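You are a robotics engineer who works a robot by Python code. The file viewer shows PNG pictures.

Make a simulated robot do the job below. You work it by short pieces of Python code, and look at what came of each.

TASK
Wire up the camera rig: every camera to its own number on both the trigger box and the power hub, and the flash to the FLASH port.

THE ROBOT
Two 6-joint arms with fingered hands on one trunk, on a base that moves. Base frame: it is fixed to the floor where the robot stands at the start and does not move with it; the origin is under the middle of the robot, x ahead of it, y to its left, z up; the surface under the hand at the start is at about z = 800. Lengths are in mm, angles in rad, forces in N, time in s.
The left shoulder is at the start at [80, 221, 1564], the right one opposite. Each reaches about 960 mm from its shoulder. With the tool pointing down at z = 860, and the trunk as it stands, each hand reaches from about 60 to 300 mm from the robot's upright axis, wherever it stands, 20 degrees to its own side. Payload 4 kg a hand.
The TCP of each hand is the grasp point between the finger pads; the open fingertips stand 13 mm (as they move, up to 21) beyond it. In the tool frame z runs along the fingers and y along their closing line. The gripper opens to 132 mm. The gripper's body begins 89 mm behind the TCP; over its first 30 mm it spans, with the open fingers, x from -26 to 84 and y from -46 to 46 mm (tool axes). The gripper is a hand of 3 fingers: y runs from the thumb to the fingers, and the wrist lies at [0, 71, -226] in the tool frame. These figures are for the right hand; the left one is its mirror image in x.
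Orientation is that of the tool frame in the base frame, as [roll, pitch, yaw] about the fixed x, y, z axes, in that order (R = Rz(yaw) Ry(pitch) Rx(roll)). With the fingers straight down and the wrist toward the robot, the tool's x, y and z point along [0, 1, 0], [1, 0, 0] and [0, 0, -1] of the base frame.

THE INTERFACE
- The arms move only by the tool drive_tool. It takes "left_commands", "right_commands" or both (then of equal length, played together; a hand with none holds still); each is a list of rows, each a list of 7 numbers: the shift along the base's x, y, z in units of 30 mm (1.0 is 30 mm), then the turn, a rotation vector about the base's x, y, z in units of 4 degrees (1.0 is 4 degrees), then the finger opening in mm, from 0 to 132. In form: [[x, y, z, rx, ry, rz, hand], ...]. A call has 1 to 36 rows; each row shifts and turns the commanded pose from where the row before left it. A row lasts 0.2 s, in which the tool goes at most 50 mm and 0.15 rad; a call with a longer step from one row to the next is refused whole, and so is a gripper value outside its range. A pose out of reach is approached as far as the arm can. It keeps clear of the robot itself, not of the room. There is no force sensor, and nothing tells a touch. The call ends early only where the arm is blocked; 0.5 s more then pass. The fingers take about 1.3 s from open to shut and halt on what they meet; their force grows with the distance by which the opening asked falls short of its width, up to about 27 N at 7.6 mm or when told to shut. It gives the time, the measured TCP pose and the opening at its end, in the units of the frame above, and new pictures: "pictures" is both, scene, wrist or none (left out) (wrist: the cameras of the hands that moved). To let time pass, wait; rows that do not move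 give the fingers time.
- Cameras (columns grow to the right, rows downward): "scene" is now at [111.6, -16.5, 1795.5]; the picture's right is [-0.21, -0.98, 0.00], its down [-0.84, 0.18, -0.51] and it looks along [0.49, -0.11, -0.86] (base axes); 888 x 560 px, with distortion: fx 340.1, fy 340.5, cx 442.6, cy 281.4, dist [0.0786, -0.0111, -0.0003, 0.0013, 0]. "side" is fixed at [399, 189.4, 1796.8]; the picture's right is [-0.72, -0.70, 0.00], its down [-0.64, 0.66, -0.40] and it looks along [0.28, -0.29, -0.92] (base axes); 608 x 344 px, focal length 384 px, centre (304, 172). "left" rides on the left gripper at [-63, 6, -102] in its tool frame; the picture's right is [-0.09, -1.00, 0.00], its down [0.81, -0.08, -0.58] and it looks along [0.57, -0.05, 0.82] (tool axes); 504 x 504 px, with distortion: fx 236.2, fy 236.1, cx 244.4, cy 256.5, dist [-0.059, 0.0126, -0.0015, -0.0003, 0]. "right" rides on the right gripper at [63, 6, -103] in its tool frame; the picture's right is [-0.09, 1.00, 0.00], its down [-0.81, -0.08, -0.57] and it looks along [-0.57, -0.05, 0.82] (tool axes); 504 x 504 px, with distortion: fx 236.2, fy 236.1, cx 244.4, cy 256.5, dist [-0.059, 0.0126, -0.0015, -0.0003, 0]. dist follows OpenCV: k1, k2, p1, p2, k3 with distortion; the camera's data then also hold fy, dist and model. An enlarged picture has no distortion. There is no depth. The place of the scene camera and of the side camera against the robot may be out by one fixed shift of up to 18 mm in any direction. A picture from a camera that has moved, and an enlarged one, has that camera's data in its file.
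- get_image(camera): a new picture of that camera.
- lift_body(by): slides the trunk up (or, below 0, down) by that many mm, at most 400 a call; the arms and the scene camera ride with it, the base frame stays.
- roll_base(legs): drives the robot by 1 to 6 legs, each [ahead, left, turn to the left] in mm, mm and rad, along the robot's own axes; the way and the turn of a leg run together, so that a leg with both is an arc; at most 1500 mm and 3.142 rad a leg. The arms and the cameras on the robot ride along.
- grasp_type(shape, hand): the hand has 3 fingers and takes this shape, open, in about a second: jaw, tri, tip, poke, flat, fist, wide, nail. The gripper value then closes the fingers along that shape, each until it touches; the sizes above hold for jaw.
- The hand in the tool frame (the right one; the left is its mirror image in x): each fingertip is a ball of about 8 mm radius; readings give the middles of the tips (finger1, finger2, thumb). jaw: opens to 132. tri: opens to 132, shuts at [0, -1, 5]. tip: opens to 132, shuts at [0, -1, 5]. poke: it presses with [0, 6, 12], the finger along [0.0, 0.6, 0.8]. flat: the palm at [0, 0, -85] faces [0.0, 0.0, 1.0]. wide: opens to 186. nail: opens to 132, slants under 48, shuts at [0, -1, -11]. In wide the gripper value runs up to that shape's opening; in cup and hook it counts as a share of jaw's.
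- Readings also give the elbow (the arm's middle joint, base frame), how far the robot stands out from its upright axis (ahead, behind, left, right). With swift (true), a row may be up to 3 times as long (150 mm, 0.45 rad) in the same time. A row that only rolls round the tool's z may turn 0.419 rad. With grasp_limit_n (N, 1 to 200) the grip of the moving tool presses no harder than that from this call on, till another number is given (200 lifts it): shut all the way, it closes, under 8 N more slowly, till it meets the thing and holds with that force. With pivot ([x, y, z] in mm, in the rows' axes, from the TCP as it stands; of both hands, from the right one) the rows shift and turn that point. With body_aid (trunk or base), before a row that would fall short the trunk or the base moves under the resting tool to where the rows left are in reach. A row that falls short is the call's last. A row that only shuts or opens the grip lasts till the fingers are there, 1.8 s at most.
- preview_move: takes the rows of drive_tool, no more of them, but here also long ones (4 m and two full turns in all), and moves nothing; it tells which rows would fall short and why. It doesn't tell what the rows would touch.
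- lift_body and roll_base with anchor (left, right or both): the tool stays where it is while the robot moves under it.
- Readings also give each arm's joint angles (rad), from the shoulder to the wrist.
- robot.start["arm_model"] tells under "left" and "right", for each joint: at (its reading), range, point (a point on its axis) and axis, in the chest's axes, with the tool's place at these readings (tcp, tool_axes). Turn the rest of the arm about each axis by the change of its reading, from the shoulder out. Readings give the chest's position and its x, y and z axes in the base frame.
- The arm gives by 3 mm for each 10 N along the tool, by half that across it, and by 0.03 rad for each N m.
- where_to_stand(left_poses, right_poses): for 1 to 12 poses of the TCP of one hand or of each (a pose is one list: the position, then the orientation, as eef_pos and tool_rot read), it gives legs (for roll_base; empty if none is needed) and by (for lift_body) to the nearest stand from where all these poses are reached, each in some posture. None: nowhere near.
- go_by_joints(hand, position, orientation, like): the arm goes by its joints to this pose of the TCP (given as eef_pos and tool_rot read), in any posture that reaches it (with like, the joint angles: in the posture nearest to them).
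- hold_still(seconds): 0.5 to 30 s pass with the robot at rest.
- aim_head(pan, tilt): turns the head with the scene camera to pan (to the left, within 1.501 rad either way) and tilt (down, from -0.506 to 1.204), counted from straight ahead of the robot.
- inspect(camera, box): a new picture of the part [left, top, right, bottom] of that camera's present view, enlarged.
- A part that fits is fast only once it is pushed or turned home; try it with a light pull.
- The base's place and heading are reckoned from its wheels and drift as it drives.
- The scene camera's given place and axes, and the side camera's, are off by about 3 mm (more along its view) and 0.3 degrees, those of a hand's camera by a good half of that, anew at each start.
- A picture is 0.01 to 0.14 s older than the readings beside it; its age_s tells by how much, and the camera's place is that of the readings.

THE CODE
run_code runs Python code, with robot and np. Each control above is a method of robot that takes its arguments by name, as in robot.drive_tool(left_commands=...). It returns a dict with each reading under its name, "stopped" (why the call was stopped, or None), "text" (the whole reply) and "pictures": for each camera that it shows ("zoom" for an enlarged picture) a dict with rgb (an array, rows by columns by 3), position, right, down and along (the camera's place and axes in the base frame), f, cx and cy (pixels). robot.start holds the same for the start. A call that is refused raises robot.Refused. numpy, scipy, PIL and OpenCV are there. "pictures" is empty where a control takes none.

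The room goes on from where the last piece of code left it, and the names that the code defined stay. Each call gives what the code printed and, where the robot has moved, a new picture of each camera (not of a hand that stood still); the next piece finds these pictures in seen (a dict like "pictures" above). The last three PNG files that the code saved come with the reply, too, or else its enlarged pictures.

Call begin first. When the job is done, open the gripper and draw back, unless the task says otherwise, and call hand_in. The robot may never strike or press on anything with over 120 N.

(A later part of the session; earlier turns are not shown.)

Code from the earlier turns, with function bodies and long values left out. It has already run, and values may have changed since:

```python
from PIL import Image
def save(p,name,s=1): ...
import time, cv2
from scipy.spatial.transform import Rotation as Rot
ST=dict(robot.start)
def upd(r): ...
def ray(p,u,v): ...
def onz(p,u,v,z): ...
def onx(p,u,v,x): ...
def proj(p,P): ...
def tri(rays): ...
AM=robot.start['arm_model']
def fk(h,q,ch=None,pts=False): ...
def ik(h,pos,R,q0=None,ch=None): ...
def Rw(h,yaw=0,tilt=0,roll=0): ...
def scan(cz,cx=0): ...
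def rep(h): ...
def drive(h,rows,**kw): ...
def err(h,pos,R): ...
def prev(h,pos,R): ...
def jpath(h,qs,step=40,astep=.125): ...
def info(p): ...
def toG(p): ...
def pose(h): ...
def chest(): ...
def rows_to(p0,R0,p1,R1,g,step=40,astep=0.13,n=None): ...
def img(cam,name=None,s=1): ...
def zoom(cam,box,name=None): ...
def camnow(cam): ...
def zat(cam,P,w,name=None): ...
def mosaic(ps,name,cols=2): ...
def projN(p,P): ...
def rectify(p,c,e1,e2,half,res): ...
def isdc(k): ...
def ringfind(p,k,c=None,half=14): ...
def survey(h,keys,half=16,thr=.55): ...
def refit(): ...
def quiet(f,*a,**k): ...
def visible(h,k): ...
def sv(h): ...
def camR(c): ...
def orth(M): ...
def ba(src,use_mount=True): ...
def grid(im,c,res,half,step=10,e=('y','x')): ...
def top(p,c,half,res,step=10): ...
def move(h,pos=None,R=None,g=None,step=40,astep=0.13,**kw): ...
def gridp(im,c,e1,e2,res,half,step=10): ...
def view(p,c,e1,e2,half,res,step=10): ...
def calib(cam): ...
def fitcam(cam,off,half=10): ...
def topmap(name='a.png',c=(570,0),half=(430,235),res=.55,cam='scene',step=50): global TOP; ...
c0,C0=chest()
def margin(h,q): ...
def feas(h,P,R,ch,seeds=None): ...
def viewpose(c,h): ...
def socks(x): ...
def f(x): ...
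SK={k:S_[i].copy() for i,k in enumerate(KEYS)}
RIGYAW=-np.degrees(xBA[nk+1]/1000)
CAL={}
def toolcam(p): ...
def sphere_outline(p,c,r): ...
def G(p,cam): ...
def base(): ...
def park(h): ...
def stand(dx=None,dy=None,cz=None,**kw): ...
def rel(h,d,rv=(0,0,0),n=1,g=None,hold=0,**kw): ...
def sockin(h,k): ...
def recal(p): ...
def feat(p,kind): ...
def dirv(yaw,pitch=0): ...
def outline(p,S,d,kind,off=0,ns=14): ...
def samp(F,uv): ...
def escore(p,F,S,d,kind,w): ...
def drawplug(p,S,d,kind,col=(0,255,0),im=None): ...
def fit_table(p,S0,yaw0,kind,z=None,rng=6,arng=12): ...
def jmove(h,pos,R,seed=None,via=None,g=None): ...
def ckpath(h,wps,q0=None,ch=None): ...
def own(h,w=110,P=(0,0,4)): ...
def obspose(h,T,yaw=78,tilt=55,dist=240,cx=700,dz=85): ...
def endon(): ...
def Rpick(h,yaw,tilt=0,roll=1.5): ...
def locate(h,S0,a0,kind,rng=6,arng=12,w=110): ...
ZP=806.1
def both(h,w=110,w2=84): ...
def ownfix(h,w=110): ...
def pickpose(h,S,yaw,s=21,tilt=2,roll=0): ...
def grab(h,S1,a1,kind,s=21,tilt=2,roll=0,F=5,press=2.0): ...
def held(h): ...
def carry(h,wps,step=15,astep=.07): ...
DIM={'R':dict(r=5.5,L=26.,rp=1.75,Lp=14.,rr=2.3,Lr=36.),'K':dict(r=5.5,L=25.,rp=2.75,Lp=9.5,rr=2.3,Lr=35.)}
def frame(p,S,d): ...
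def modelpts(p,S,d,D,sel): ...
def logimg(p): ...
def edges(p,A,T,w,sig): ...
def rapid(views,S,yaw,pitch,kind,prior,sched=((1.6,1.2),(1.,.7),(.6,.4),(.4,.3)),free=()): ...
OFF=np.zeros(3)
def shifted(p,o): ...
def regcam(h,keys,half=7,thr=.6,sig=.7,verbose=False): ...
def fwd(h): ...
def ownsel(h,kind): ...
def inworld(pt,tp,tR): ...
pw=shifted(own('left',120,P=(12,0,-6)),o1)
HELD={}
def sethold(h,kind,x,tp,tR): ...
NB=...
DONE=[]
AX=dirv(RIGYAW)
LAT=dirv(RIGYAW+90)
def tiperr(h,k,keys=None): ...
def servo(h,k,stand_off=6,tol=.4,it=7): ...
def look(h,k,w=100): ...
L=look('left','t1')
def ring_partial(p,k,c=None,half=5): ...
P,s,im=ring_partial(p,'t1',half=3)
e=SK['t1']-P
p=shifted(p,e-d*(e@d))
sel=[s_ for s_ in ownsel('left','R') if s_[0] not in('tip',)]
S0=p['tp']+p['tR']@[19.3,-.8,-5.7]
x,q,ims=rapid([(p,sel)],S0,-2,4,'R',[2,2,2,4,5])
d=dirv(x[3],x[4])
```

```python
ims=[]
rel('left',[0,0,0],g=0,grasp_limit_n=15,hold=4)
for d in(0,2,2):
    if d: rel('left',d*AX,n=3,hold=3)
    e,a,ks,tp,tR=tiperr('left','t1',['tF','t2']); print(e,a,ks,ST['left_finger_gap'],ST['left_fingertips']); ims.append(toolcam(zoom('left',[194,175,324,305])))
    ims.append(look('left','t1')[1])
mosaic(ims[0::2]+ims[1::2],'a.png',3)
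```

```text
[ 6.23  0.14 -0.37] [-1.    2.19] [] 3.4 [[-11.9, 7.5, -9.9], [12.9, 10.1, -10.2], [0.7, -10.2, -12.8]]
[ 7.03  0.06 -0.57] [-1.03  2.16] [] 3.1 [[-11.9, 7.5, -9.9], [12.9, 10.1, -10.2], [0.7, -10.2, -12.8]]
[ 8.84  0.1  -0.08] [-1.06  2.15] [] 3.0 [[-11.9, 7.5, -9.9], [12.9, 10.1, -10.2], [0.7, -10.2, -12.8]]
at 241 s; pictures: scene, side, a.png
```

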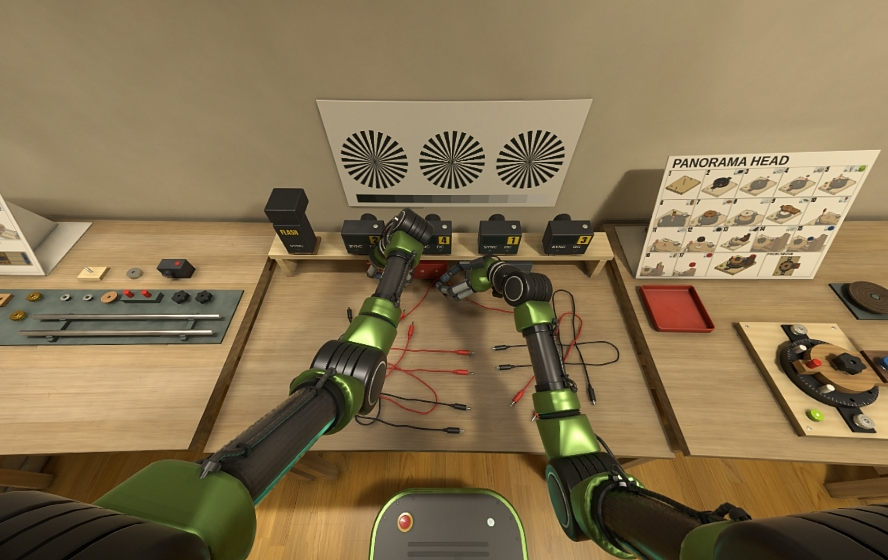

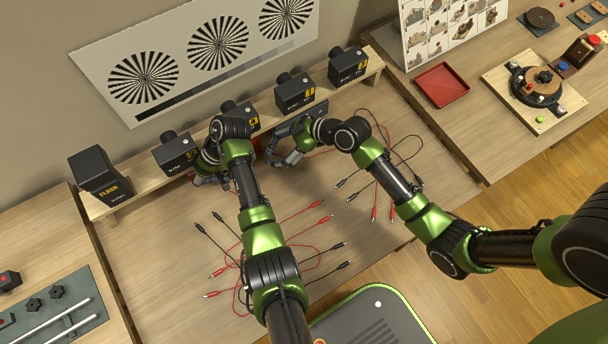

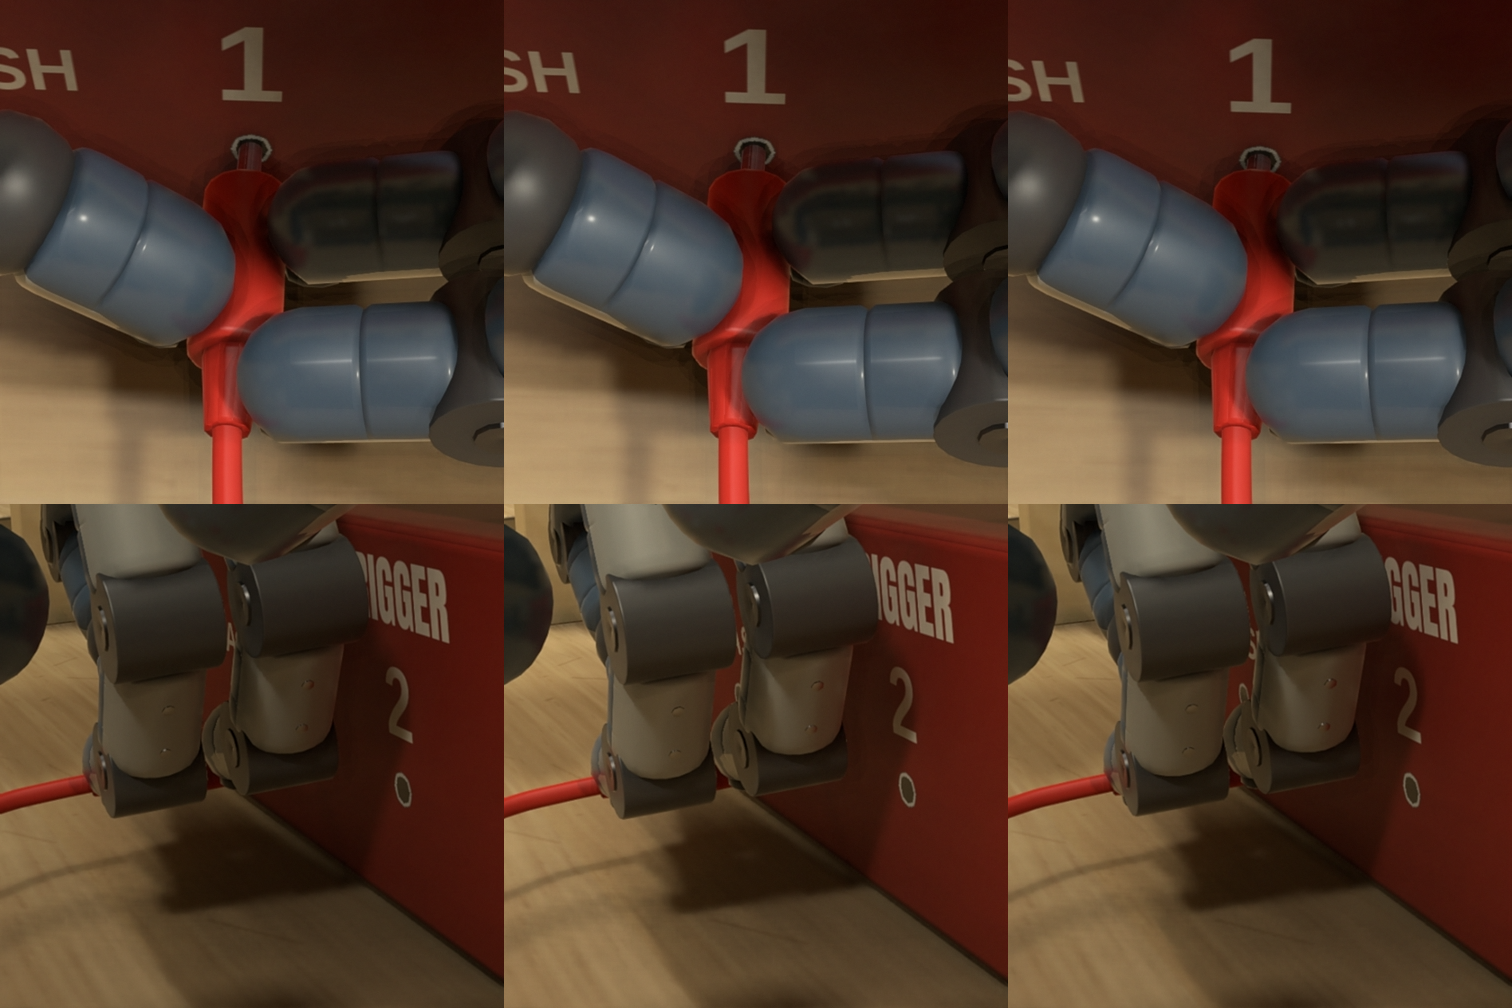

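```python
rel('left',2.5*AX,n=3,hold=3); e,a,ks,tp,tR=tiperr('left','t1',['tF','t2']); print(e,a,ks,ST['left_finger_gap'])
ims=[toolcam(zoom('left',[194,175,324,305]))]
rel('left',-1*AX,hold=1); rel('left',[0,0,0],g=19,hold=3); print(ST['left_finger_gap']); ims.append(toolcam(zoom('left',[194,175,324,305])))
rel('left',-25*AX,n=4,hold=2); rel('left',[0,0,25],n=3,hold=3)
ims.append(zat('left',SK['t1']-18*AX,110)); ims.append(look('left','t1')[1]); mosaic(ims,'a.png',2)
```

```text
[ 9.34  0.03 -0.37] [-1.06  2.13] [] 2.4
19.1
at 248 s; pictures: scene, left, side, a.png
```

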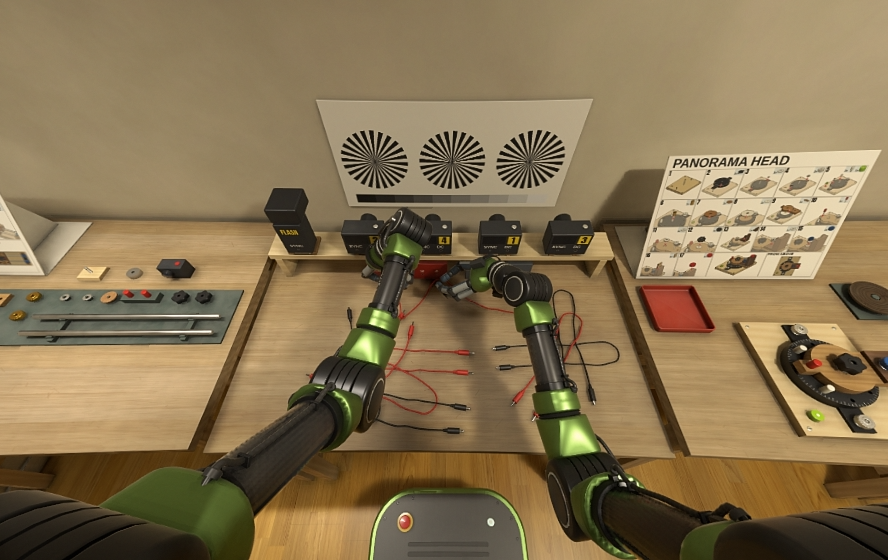

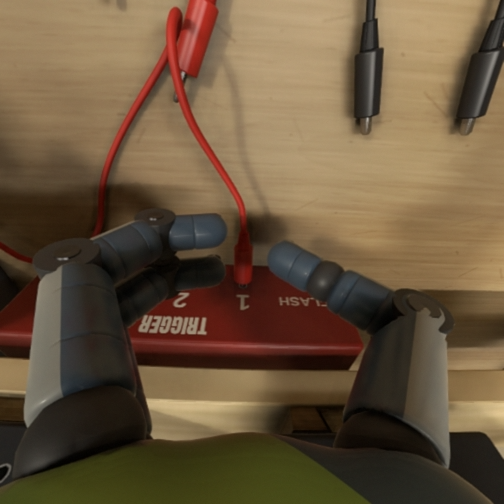

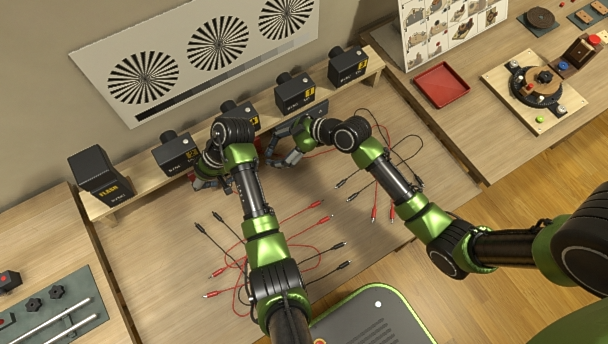

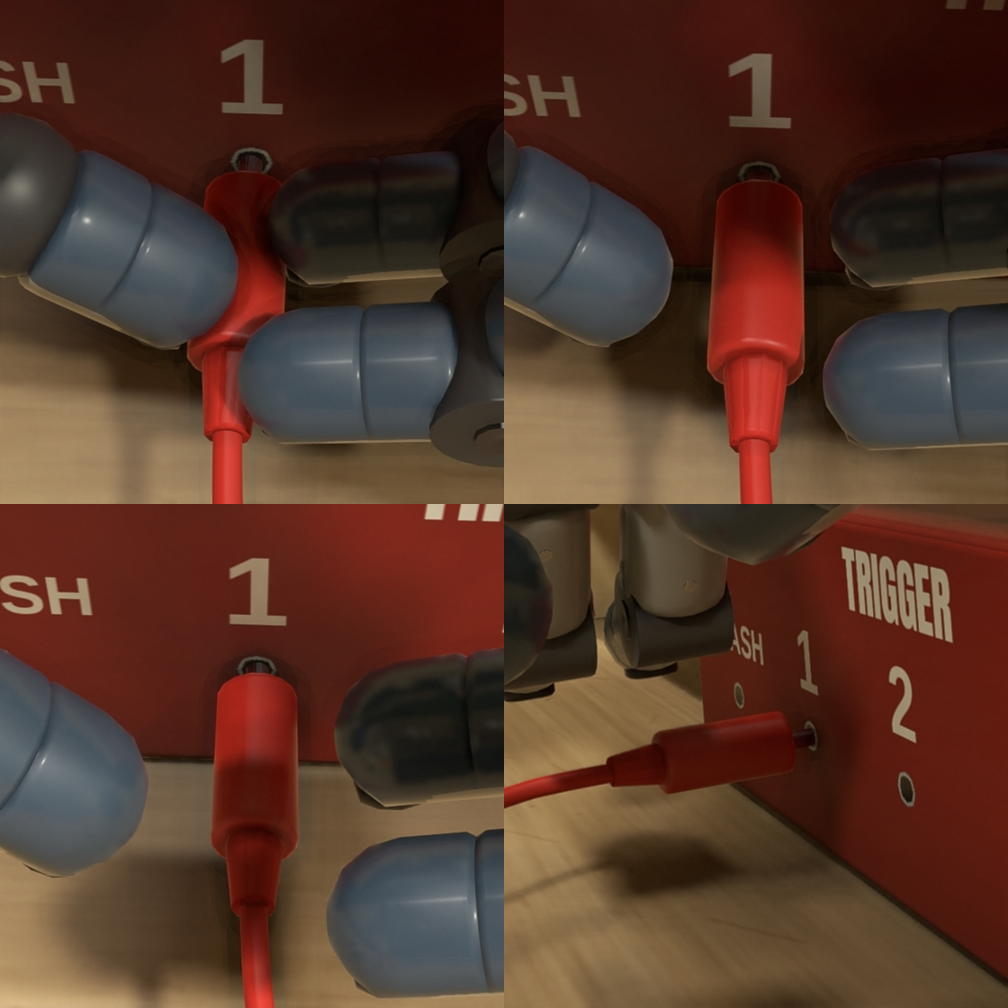

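```python
def regpartial(p,k):
    P,s,im=ring_partial(p,k,half=3); d=P-p['position']; d/=np.linalg.norm(d); e=SK[k]-P; return shifted(p,e-d*(e@d)),e
o1,k1=regcam('left',['tF','t2'],verbose=True); o2,k2=regcam('right',['t2','tF'],thr=.5,verbose=True)
pw=shifted(zat('left',SK['t1']-22*AX,110),o1); po=shifted(zat('right',SK['t1']-22*AX,84),o2)
FREE=[('body',1,-1.5,-23),('body',-1,-1.5,-23),('front',[-70,-55,-40,-25,25,40,55,70]),('relend',[-30,0,30]),('rel',1),('rel',-1)]
x,q,ims=rapid([(pw,FREE),(po,FREE)],SK['t1']-6.5*AX,0,1,'R',[2,1,1,4,4]); print(x,q,x[:3]-SK['t1'])
mosaic(ims,'a.png')
xh=x.copy()
```

```text
ring tF [ 0.   3.3 -0.9] 0.11
 ring t2 [ 0.    2.72 -0.42] 0.12
 ring t2 [ 0.   0.3 -0.5] 0.8
 ring tF [ 0.    0.27 -0.6 ] 0.69
[793.98 147.01 823.84   0.28   1.69] 0.9 [-6.87 -0.52  0.04]
at 248 s; pictures: a.png
```

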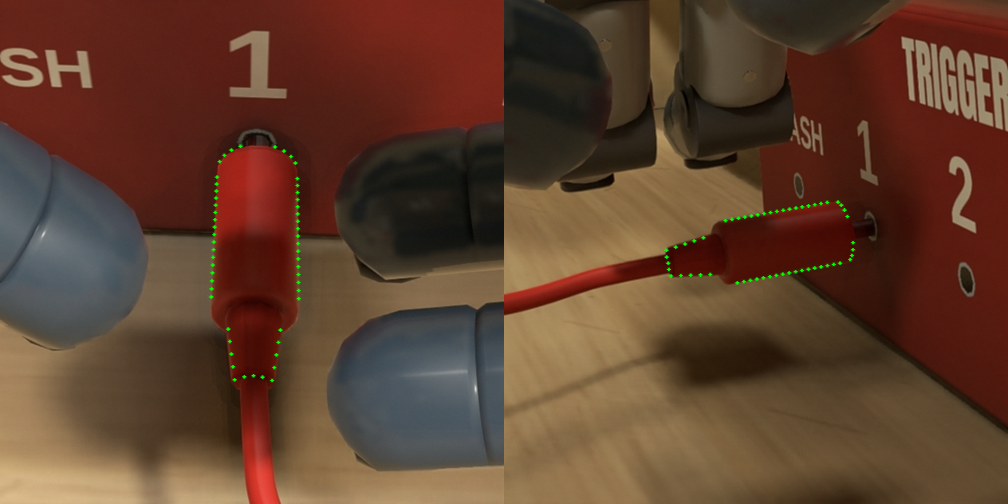

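```python
rel('left',[-15,0,15],n=2); upd(robot.grasp_type(shape='jaw',hand='left')); rel('left',[0,0,0],g=20,hold=1)
def pushpose(h,k,gap,s=23.5,tilt=5,roll=0):
    R=Rw(h,RIGYAW,tilt,roll); c=SK[k]-(gap+s)*AX-[0,0,.6]; return c-R@[0,-.5,4.4]-OFF,R
P,R=pushpose('left','t1',6.9); move('left',P+[-2,0,16],R,step=12); rel('left',[0,0,0],hold=1)
def handreg(h,k,half=3):
    p=shifted(zat(h,SK[k]-OFF,84),OFF); q,e=regpartial(p,k); return q['tp']-OFF,q['tR'],e
for i in range(4):
    tp,tR,e=handreg('left','t1'); d=P-tp; print(d,e)
    if i>0 and np.linalg.norm(d)<.8: break
    rel('left',d,n=2,hold=3)
ims=[toolcam(zoom('left',[194,195,324,325]))]
rel('left',[0,0,0],g=0,grasp_limit_n=20,hold=2); print(ST['left_finger_gap'],ST['left_fingertips']); ims.append(toolcam(zoom('left',[194,195,324,325]))); o=[look('left','t1')[1]]
x0=pose('left')[0]
for d in(3,3,3):
    rel('left',d*AX,n=3,hold=3); print(pose('left')[0]-x0,ST['left_finger_gap']); ims.append(toolcam(zoom('left',[194,195,324,325])))
mosaic(ims+[look('left','t1')[1]],'a.png',3)
```

```text
[  1.29  -1.28 -16.19] [ 0.  -0.1  1.9]
[ 0.2   0.85 -0.43] [0.  0.1 0.4]
[ 0.22 -0.08 -0.58] [0.  0.9 0. ]
6.8 [[-12.4, 8.8, 4.9], [12.1, 10.5, 4.1], [-0.5, -12.1, 3.2]]
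[1.43 1.36 0.  ] 6.9
[2.77 1.35 0.  ] 6.9
[ 6.15  0.9  -1.  ] 6.8
at 262 s; pictures: scene, left, side, a.png
```

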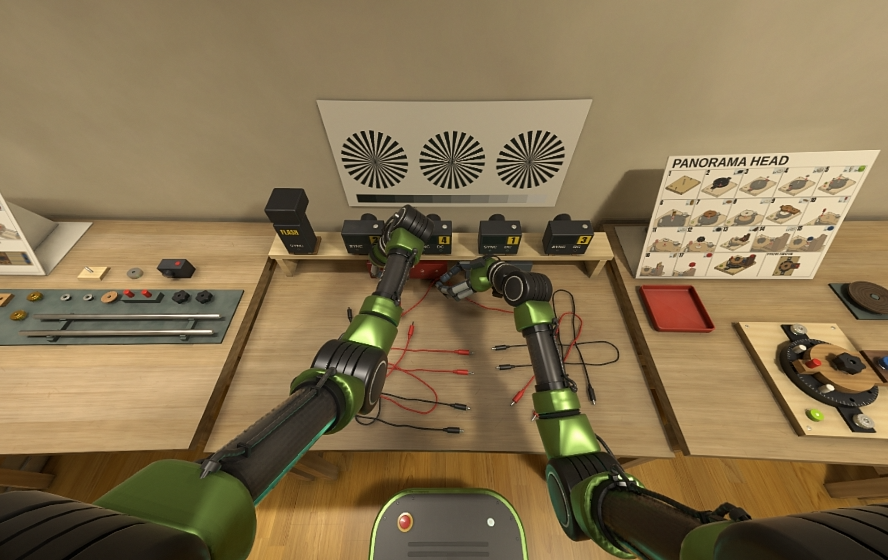

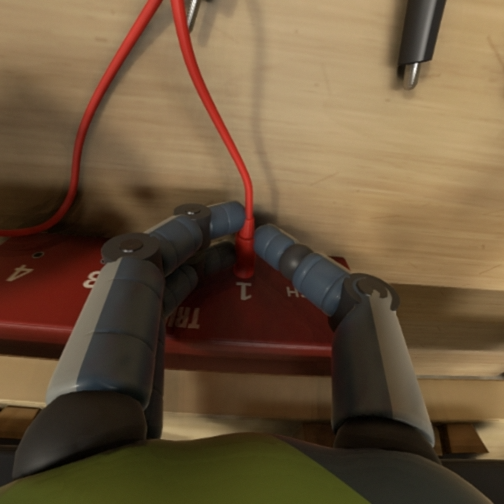

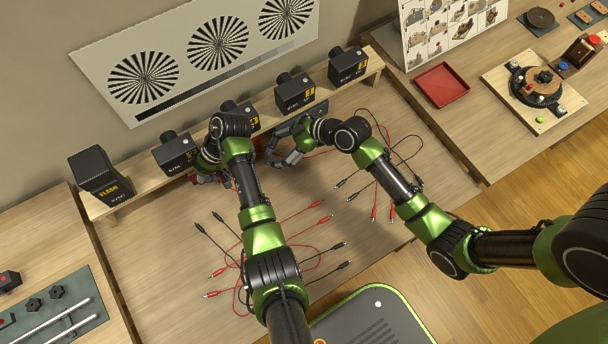

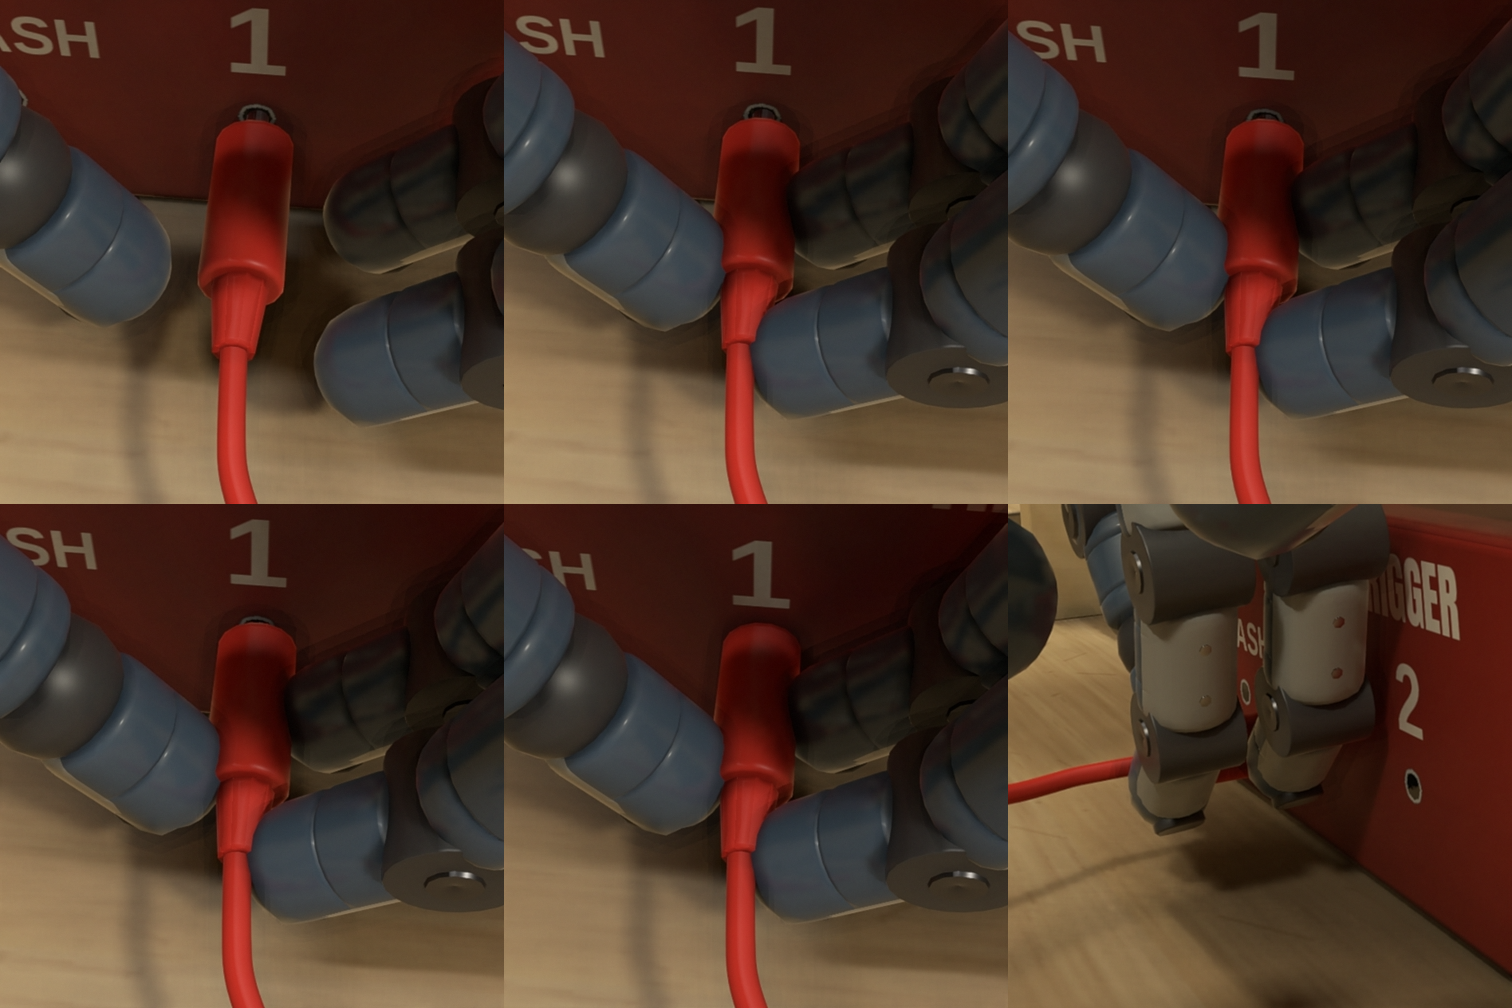

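```python
for d in(1.5,1.5):
    rel('left',d*AX,n=2,hold=3); print(pose('left')[0]-x0,ST['left_finger_gap'])
rel('left',-4*AX,n=2,hold=2); print(pose('left')[0]-x0)
rel('left',[0,0,0],g=19,hold=2); rel('left',-20*AX,n=3,hold=1); rel('left',[-15,0,30],n=3,hold=3)
o2,k2=regcam('right',['t2','tF'],thr=.5,verbose=True); o1,k1=regcam('left',['tF','t2'],verbose=True)
pw=shifted(zat('left',SK['t1']-16*AX,100),o1); po=shifted(zat('right',SK['t1']-16*AX,84),o2)
x,q,ims=rapid([(pw,FREE),(po,FREE)],SK['t1']-.5*AX,-.8,0,'R',[2,1,1,4,4]); print(x,q,x[:3]-SK['t1'])
mosaic(ims+[po],'a.png',3)
```

```text
[ 6.47  0.87 -1.1 ] 6.8
[ 7.05  1.93 -0.8 ] 6.8
[ 6.54  1.91 -0.6 ]
 ring t2 [ 0.   -0.69 -0.18] 0.81
 ring tF [ 0.   -0.86 -0.26] 0.68
 ring tF [ 0.  -1.2  0.1] 0.88
 ring t2 [ 0.    0.2  -1.41] 0.2
[800.98 147.15 823.71   0.4    0.4 ] 0.9 [ 0.13 -0.38 -0.09]
at 269 s; pictures: scene, left, side, a.png
```

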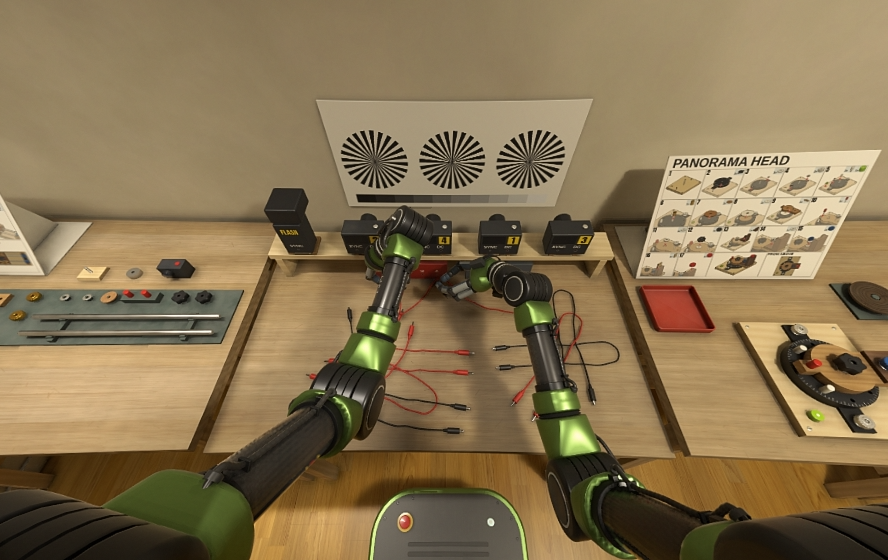

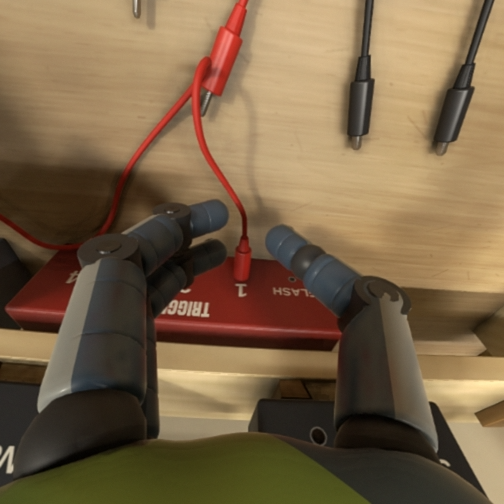

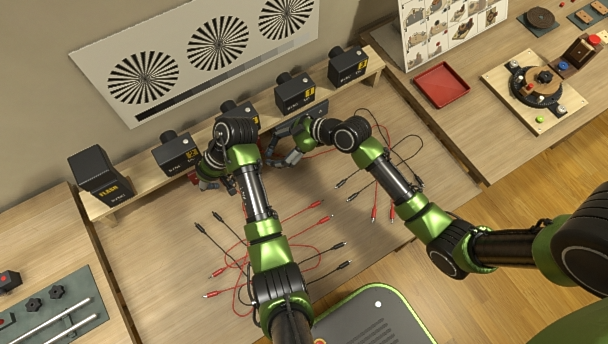

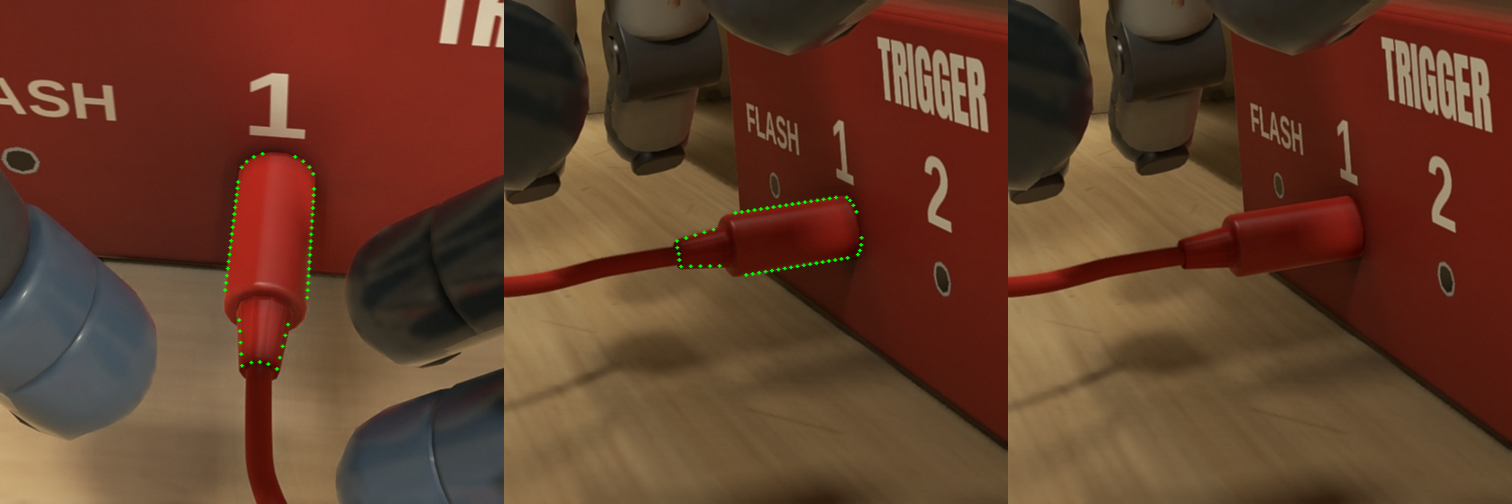

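```python
DONE.append('t1')
move('right',[650,-150,950],Rw('right',40,35)); park('right')
move('left',[690,150,900],Rw('left',0,10)); park('left')
topmap()
```

```text
at 276 s; pictures: scene, right, left, side, a.png
```

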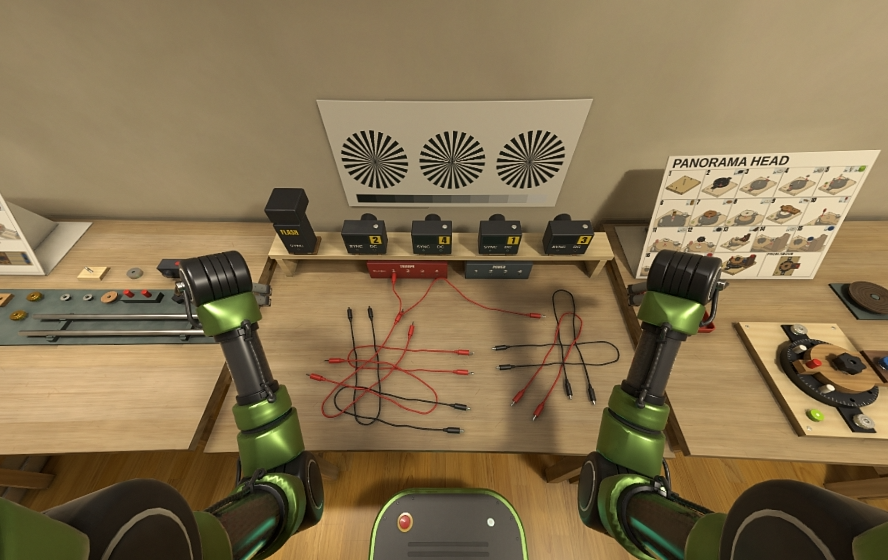

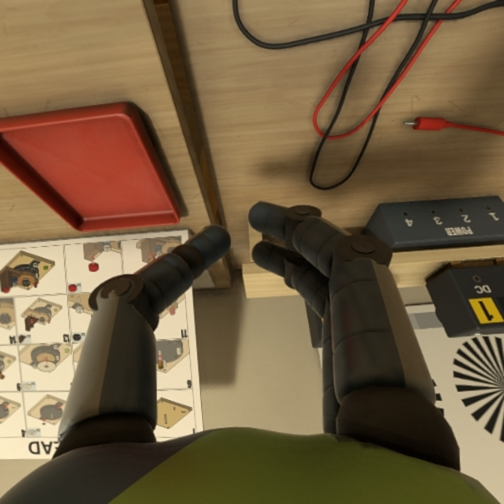

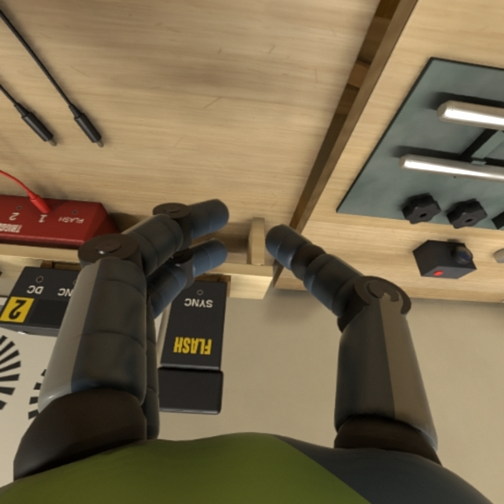

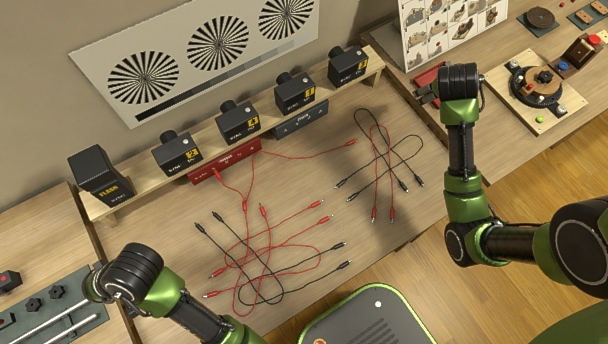

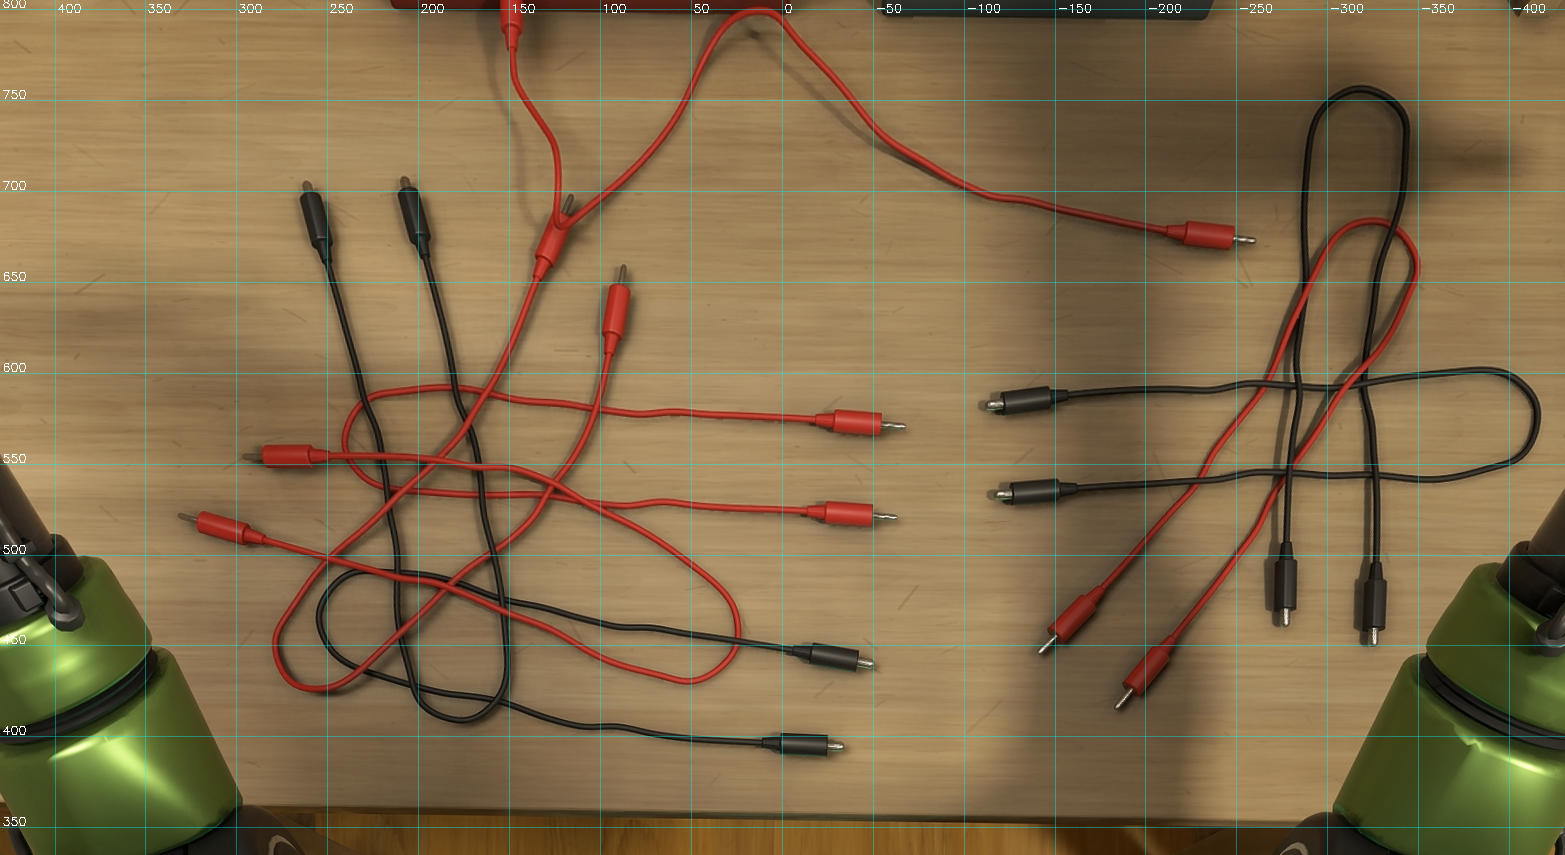

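```python
OTH={'left':'right','right':'left'}; SG={'left':1,'right':-1}
def park(h):
    s=SG[h]; b=base()
    return move(h,np.array([b[0]+520,b[1]+s*420,max(chest()[0][2]-370,1010)]),Rw(h,0,30))
def setshape(h,sh,g):
    if ST[h+'_shape']!=sh: upd(robot.grasp_type(shape=sh,hand=h))
    rel(h,[0,0,0],g=g)
def feat(p,kind):
    im=cv2.GaussianBlur(p['rgb'].astype(np.float32),(0,0),.8); R_,G_,B_=im[...,0],im[...,1],im[...,2]
    if kind=='R': return np.clip(((R_-G_)/(R_+G_+12)-.17)/.25,0,1)
    w=(R_-B_)/(R_+B_+10); bg=np.percentile(G_,70); cool=np.clip((.26-w)/.14,0,1); dark=np.clip((.55*bg-G_)/(.2*bg),0,1)
    return np.maximum(cool*np.clip((bg*1.1-G_)/30,0,1),.6*dark)
def selfree(kind):
    return [('body',1,-1.5,-22),('body',-1,-1.5,-22),('front',[-70,-58,-46,-35,35,46,58,70]),('relend',[-30,0,30]),('rel',1),('rel',-1)]
def locate(h,S0,a0,kind,rng=6,arng=12,w=110):
    p=zat(h,np.array([S0[0],S0[1],ZP])-12*dirv(a0),w)
    if rng>2: S0,a0,sc=fit_table(p,S0,a0,kind,rng=rng,arng=arng)
    x,q,ims=rapid([(p,selfree(kind))],[S0[0],S0[1],ZP],a0,0,kind,[3,3,.01,6,.01],sched=((2.4,1.8),(1.6,1.2),(1.,.7),(.5,.35)))
    return x[:3],x[3],q,p,ims[0]
def hover(h,S0,a0,kind,gap=22,via=(),**kw):
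    P,R=pickpose(h,S0,a0,**kw); w=list(via)+[(P+[0,0,75],R),(P+[0,0,36],R)]; m,q=ckpath(h,w+[(P,R)]); print('path',m,q)
    if m<0.02: raise Exception('path not in reach')
    setshape(h,'nail',gap)
    for a,b in w:
        if move(h,a,b).get('off'): raise Exception('off')
    rel(h,[0,0,0],hold=2); S1,a1,sc,p,im=locate(h,S0,a0,kind); print('found',S1,round(a1,1),sc)
    return S1,a1,im
def lower(h,S1,a1,**kw):
    P,R=pickpose(h,S1,a1,**kw); move(h,P+[0,0,14],R,step=15); rel(h,[0,0,0],hold=2)
S1,a1,im=hover('left',(646,88.5),-8,'R',via=[([620,200,900],Rw('left',0,10))])
mosaic([im,img('left')],'a.png')
```

```text
path -0.13 [-0.43  0.25  0.    1.54 -0.72 -1.9  -1.47]
Traceback (most recent call last):
  File "code57", line 31, in <module>
    S1,a1,im=hover('left',(646,88.5),-8,'R',via=[([620,200,900],Rw('left',0,10))])
             ~~~~~^^^^^^^^^^^^^^^^^^^^^^^^^^^^^^^^^^^^^^^^^^^^^^^^^^^^^^^^^^^^^^^^
  File "code57", line 23, in hover
    if m<0.02: raise Exception('path not in reach')
               ^^^^^^^^^^^^^^^^^^^^^^^^^^^^^^^^^^^^
Exception: path not in reach
at 276 s; pictures: none, as the robot has not moved
```

```python
mL=AM['left']; _sh=np.array([74.,221.2,.4]); _el=np.array(mL['point'][3]); _wr=np.array(mL['point'][5]); _L1=np.linalg.norm(_el-_sh); _L2=np.linalg.norm(_wr-_el)
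_a1=np.arctan2((_el-_sh)[2],(_el-_sh)[0]); _a2=np.arctan2((_wr-_el)[2],(_wr-_el)[0]); _T0=np.array(mL['tool_axes']).T; _wt=_T0.T@(_wr-np.array(mL['tcp']))
_a5=np.array(mL['axis'][4]); _a5=_a5/np.linalg.norm(_a5); _a6=np.array([0,-1.,0]); _B=np.c_[_a5,_a6,np.cross(_a5,_a6)]
_R00=Rot.from_rotvec(_a6*-mL['at'][5]).as_matrix()@_T0; _My=np.diag([1,-1,1.]); _Mx=np.diag([-1,1,1.])
def aik(h,P,R,st):
    """st=(x,y,chest z); returns margin (rad-like) and joints"""
    c=np.array([st[0]+5,st[1],st[2]-3]); P=C0.T@(np.array(P,float)-c); R=C0.T@R
    if h=='right': P=_My@P; R=_My@R@_Mx
    W=P+R@_wt-_sh; psi=np.arctan2(W[1],W[0]); r=np.hypot(W[0],W[1]); D=np.hypot(r,W[2])
    if D>_L1+_L2-.5: return -.2-(D-_L1-_L2)/200,None
    be=np.arccos((D*D-_L1**2-_L2**2)/(2*_L1*_L2)); a1=np.arctan2(W[2],r)-np.arctan2(_L2*np.sin(be),_L1+_L2*np.cos(be)); a2=a1+be
    q2=mL['at'][1]+a1-_a1; q4=mL['at'][3]+(a2-_a2)-(a1-_a1)
    Ra=Rot.from_euler('z',psi).as_matrix()@Rot.from_rotvec(_a6*(a2-_a2)).as_matrix()
    e=Rot.from_matrix(_B.T@Ra.T@R@_R00.T@_B).as_euler('XYX'); wr=lambda a:(a+np.pi)%(2*np.pi)-np.pi
    q=np.array([psi,q2,0,q4,wr(e[0]+np.pi),-e[1],wr(e[2]+np.pi)])
    return min(2.007+q[5],3.0-abs(q[6]),(q4-.45)*.6,2.5-q4,2.8-abs(q[4]),-q[5]-.3,q2+.25,1.05+psi,.5),q
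def stnow(): b=base(); return np.array([b[0],b[1],chest()[0][2]])
for h in('left','right'): print(aik(h,*pose(h),stnow()),ST[h+'_joint angles'])
def plan(req,near=None,dxs=range(-120,131,25),dys=range(-320,321,40),czs=range(1260,1581,40),show=3):
    near=stnow() if near is None else near; res=[]
    for st in [tuple(near)]+[(a,b,c) for a in dxs for b in dys for c in czs]:
        m=9
        for h,P,R in req:
            m=min(m,aik(h,P,R,st)[0])
            if m<0: break
        res.append((min(m,.22)-np.linalg.norm((np.array(st)-near)*[1,1,.5])/4000,m,st))
    res.sort(key=lambda r:-r[0]); print([(round(m,2),np.round(st).tolist()) for _,m,st in res[:show]]); return res[0][2],res[0][1]
def req_pick(h,S0,a0,**kw):
    P,R=pickpose(h,S0,a0,**kw); return [(h,P,R),(h,P+[0,0,60],R)]
def req_ins(h,k,obs=True):
    R=Rw(h,RIGYAW,3); r=[(h,SK[k]+[-22,0,-7],R),(h,SK[k]+[-22,0,5],R),(h,SK[k]+[-95,0,10],R),(h,SK[k]+[-50,0,40],Rw(h,RIGYAW,6))]
    return r+([(OTH[h],*obspose(OTH[h],SK[k]))] if obs else [])
def obspose(h,T,yaw=76,tilt=57,dist=255,cx=690,dz=72):
    s=1 if h=='right' else -1; R=Rw(h,s*yaw,tilt); c=np.array([cx,T[1]-s*dist,T[2]+dz]); return c-R@CAL[h]['position'],R
t=time.time(); plan(req_pick('left',(646,88.5),-8)+req_ins('left','t2')); print(time.time()-t)
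for h,k in(('left','t2'),('left','tF'),('left','p2'),('right','p2'),('left','c2s'),('left','Fs'),('right','c3d')): print(h,k,end=' '); plan(req_ins(h,k))
```

```text
(np.float64(0.36930950475566116), array([ 0.34,  0.15,  0.  ,  2.13, -0.51, -1.63, -1.97])) [0.354, 0.147, 0.0, 2.131, -0.506, -1.614, -1.97]
(np.float64(0.3762763702216474), array([ 0.35,  0.15,  0.  ,  2.12, -0.52, -1.62, -1.97])) [0.349, 0.143, 0.0, 2.129, -0.518, -1.618, -1.962]
[(np.float64(0.24), [105, -160, 1380]), (np.float64(0.23), [130, -160, 1380]), (np.float64(0.2), [130, -80, 1420])]
0.7056119441986084
left t2 [(np.float64(0.23), [130, -40, 1420]), (np.float64(0.24), [105, -80, 1380]), (np.float64(0.23), [130, -80, 1420])]
left tF [(np.float64(0.24), [105, 0, 1380]), (np.float64(0.28), [105, -40, 1380]), (np.float64(0.23), [80, -40, 1340])]
left p2 [(np.float64(0.26), [130, -280, 1420]), (np.float64(0.24), [105, -320, 1380]), (np.float64(0.2), [130, -240, 1420])]
right p2 [(np.float64(0.25), [130, 40, 1420]), (np.float64(0.23), [105, 80, 1380]), (np.float64(0.2), [130, 0, 1420])]
left c2s [(np.float64(0.23), [105, 0, 1460]), (np.float64(0.23), [80, -40, 1420]), (np.float64(0.23), [80, 0, 1460])]
left Fs [(np.float64(0.26), [105, 0, 1380]), (np.float64(0.28), [80, 0, 1380]), (np.float64(0.23), [130, 0, 1380])]
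right c3d [(np.float64(0.24), [105, 0, 1420]), (np.float64(0.27), [80, 0, 1420]), (np.float64(0.22), [130, 0, 1420])]
at 276 s; pictures: none, as the robot has not moved
```

```python
p=img('scene'); 
for nm,(u,v,z) in {'base front':(448,490,300),'base left':(371,550,300),'base right':(526,550,300)}.items(): print(nm,onz(p,u,v,z))
r=upd(robot.aim_head(pan=0,tilt=1.2)); p=zoom('scene',[150,230,740,560],'a.png'); info(p); PF=p
upd(robot.aim_head(pan=0,tilt=0.95))
im=view(p,[350,0,0],[0,-1,0],[-1,0,0],(900,450),1.6,100); Image.fromarray(im).save('b.png')
```

```text
base front [331.03  -4.06 300.  ]
base left [190.44 222.61 300.  ]
base right [ 189.24 -228.06  300.  ]
{'position': array([ 205.12,   10.36, 1575.63]), 'right': array([-0.01, -1.  , -0.  ]), 'down': array([-0.93,  0.01, -0.36]), 'along': array([ 0.36,  0.  , -0.93]), 'f': 537.4, 'cx': 441.8, 'cy': 134.6, 'age_s': 0.032, 'cam': 'scene'} (562, 888, 3)
at 279 s; pictures: scene, side, a.png, b.png
```

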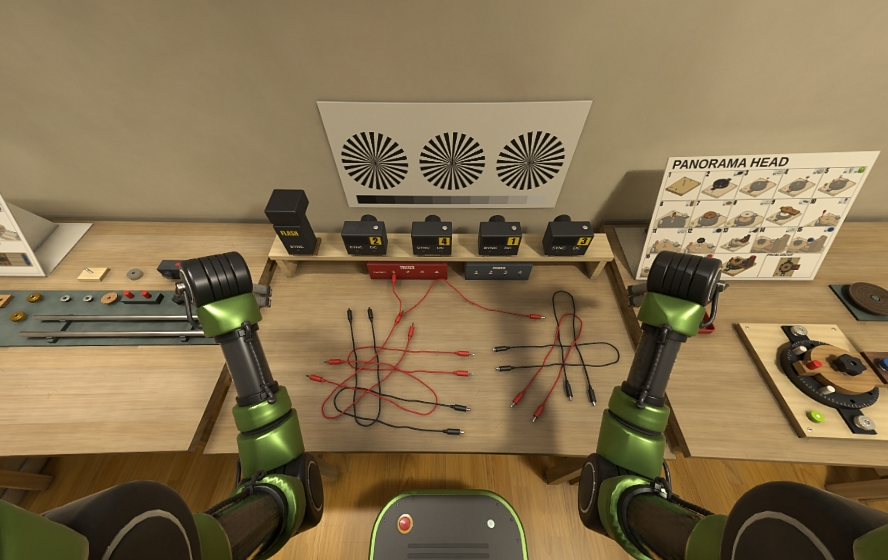

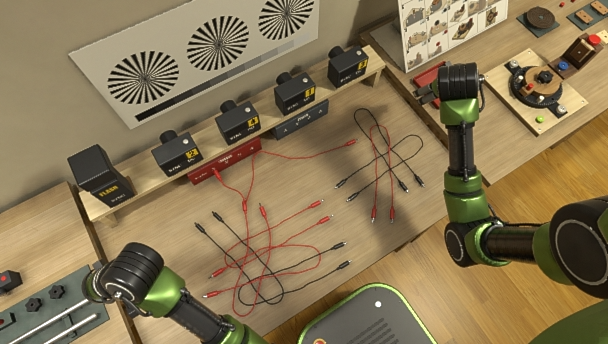

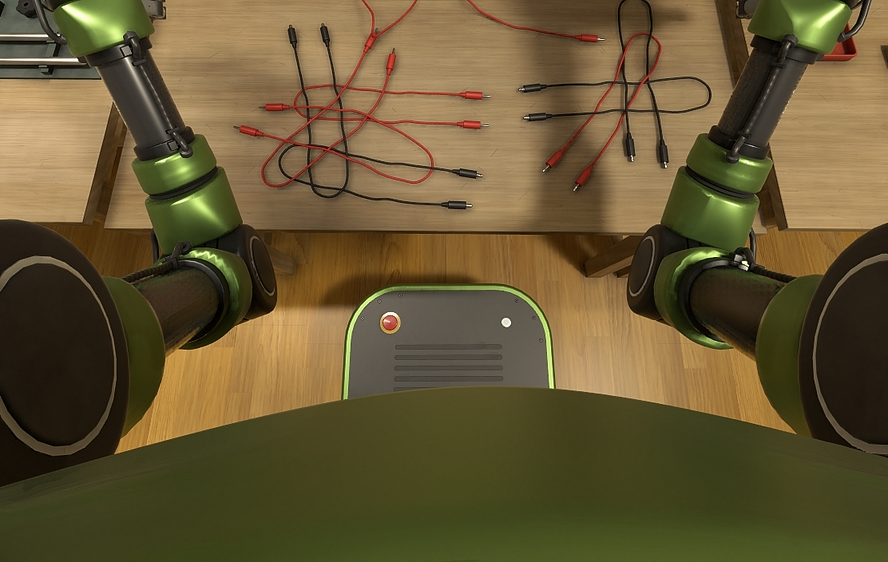

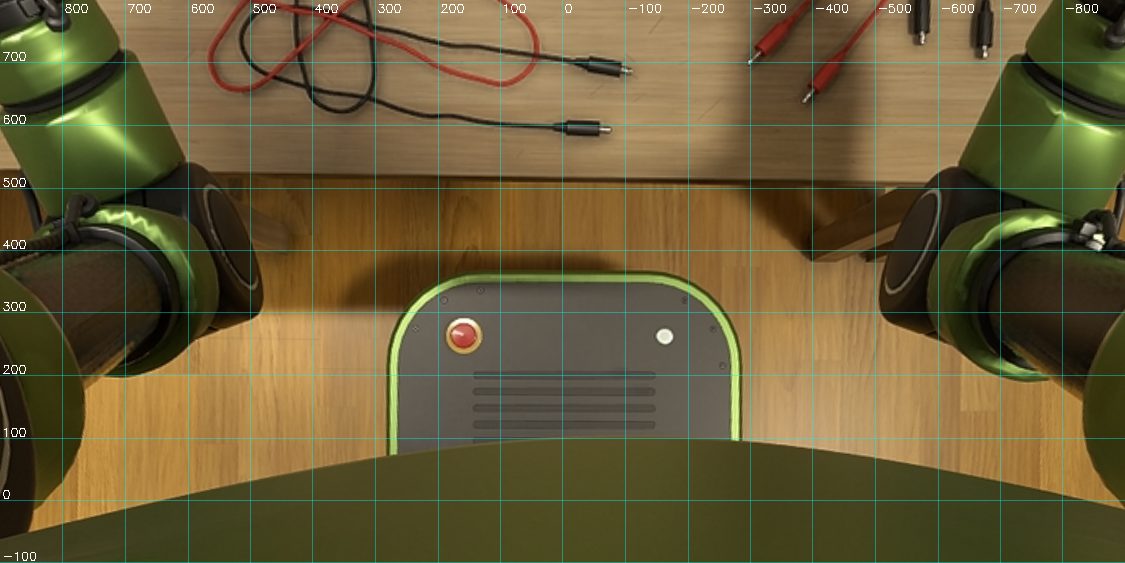

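```python
def plan(req,near=None,dxs=range(-145,106,25),dys=range(-360,361,40),czs=range(1260,1581,40),show=3,good=.16):
    near=stnow() if near is None else np.array(near,float); res=[]
    for st in [tuple(near)]+[(a,b,c) for a in dxs for b in dys for c in czs]:
        m=9
        for h,P,R in req:
            m=min(m,aik(h,P,R,st)[0])
            if m<-.3: break
        res.append((min(m,good)-np.linalg.norm((np.array(st)-near)*[1,1,.5])/5000,m,st))
    res.sort(key=lambda r:-r[0]); print('plan',[(float(round(m,2)),np.round(st).tolist()) for _,m,st in res[:show]]); return res[0][2],res[0][1]
def ckpath(h,wps,st=None):
    p0,R0=pose(h); worst=9; st=stnow() if st is None else st; ql=np.array(ST[h+'_joint angles'])
    for p1,R1 in wps:
        rv=Rot.from_matrix(R1@R0.T).as_rotvec()
        for t in np.linspace(0,1,9)[1:]:
            m,q=aik(h,p0+(np.array(p1)-p0)*t,Rot.from_rotvec(rv*t).as_matrix()@R0,st); worst=min(worst,m)
            if q is not None:
                if np.abs(q-ql).max()>1.5: worst=-1
                ql=q
        p0,R0=np.array(p1,float),R1
    return round(float(worst),2),ql
def hover(h,S0,a0,kind,gap=22,via=(),**kw):
    P,R=pickpose(h,S0,a0,**kw); w=list(via)+[(P+[0,0,60],R),(P+[0,0,36],R)]; m,q=ckpath(h,w+[(P,R)]); print('path',m,q)
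    if m<0.02: raise Exception('path not in reach')
    setshape(h,'nail',gap)
    for a,b in w:
        if move(h,a,b).get('off'): raise Exception('off')
    rel(h,[0,0,0],hold=2); S1,a1,sc,p,im=locate(h,S0,a0,kind); print('found',S1,round(a1,1),sc)
    return S1,a1,im
park('left');park('right')
st,m=plan(req_pick('left',(646,88.5),-8)+req_ins('left','t2')); stand(*st)
S1,a1,im=hover('left',(646,88.5),-8,'R',via=[([620,200,900],Rw('left',0,15))])
mosaic([im],'a.png',1)
```

```text
plan [(0.19, [105, -120, 1380]), (0.18, [80, -120, 1380]), (0.17, [105, -120, 1420])]
base [ 101.62 -122.44   -0.  ] chest [ 106.22 -123.23 1378.9 ]
path 0.19 [-0.18  0.14  0.    1.58 -0.7  -1.68 -1.62]
found [644.82  90.21 806.1 ] -9.9 1.0
at 291 s; pictures: scene, right, left, side, a.png
```

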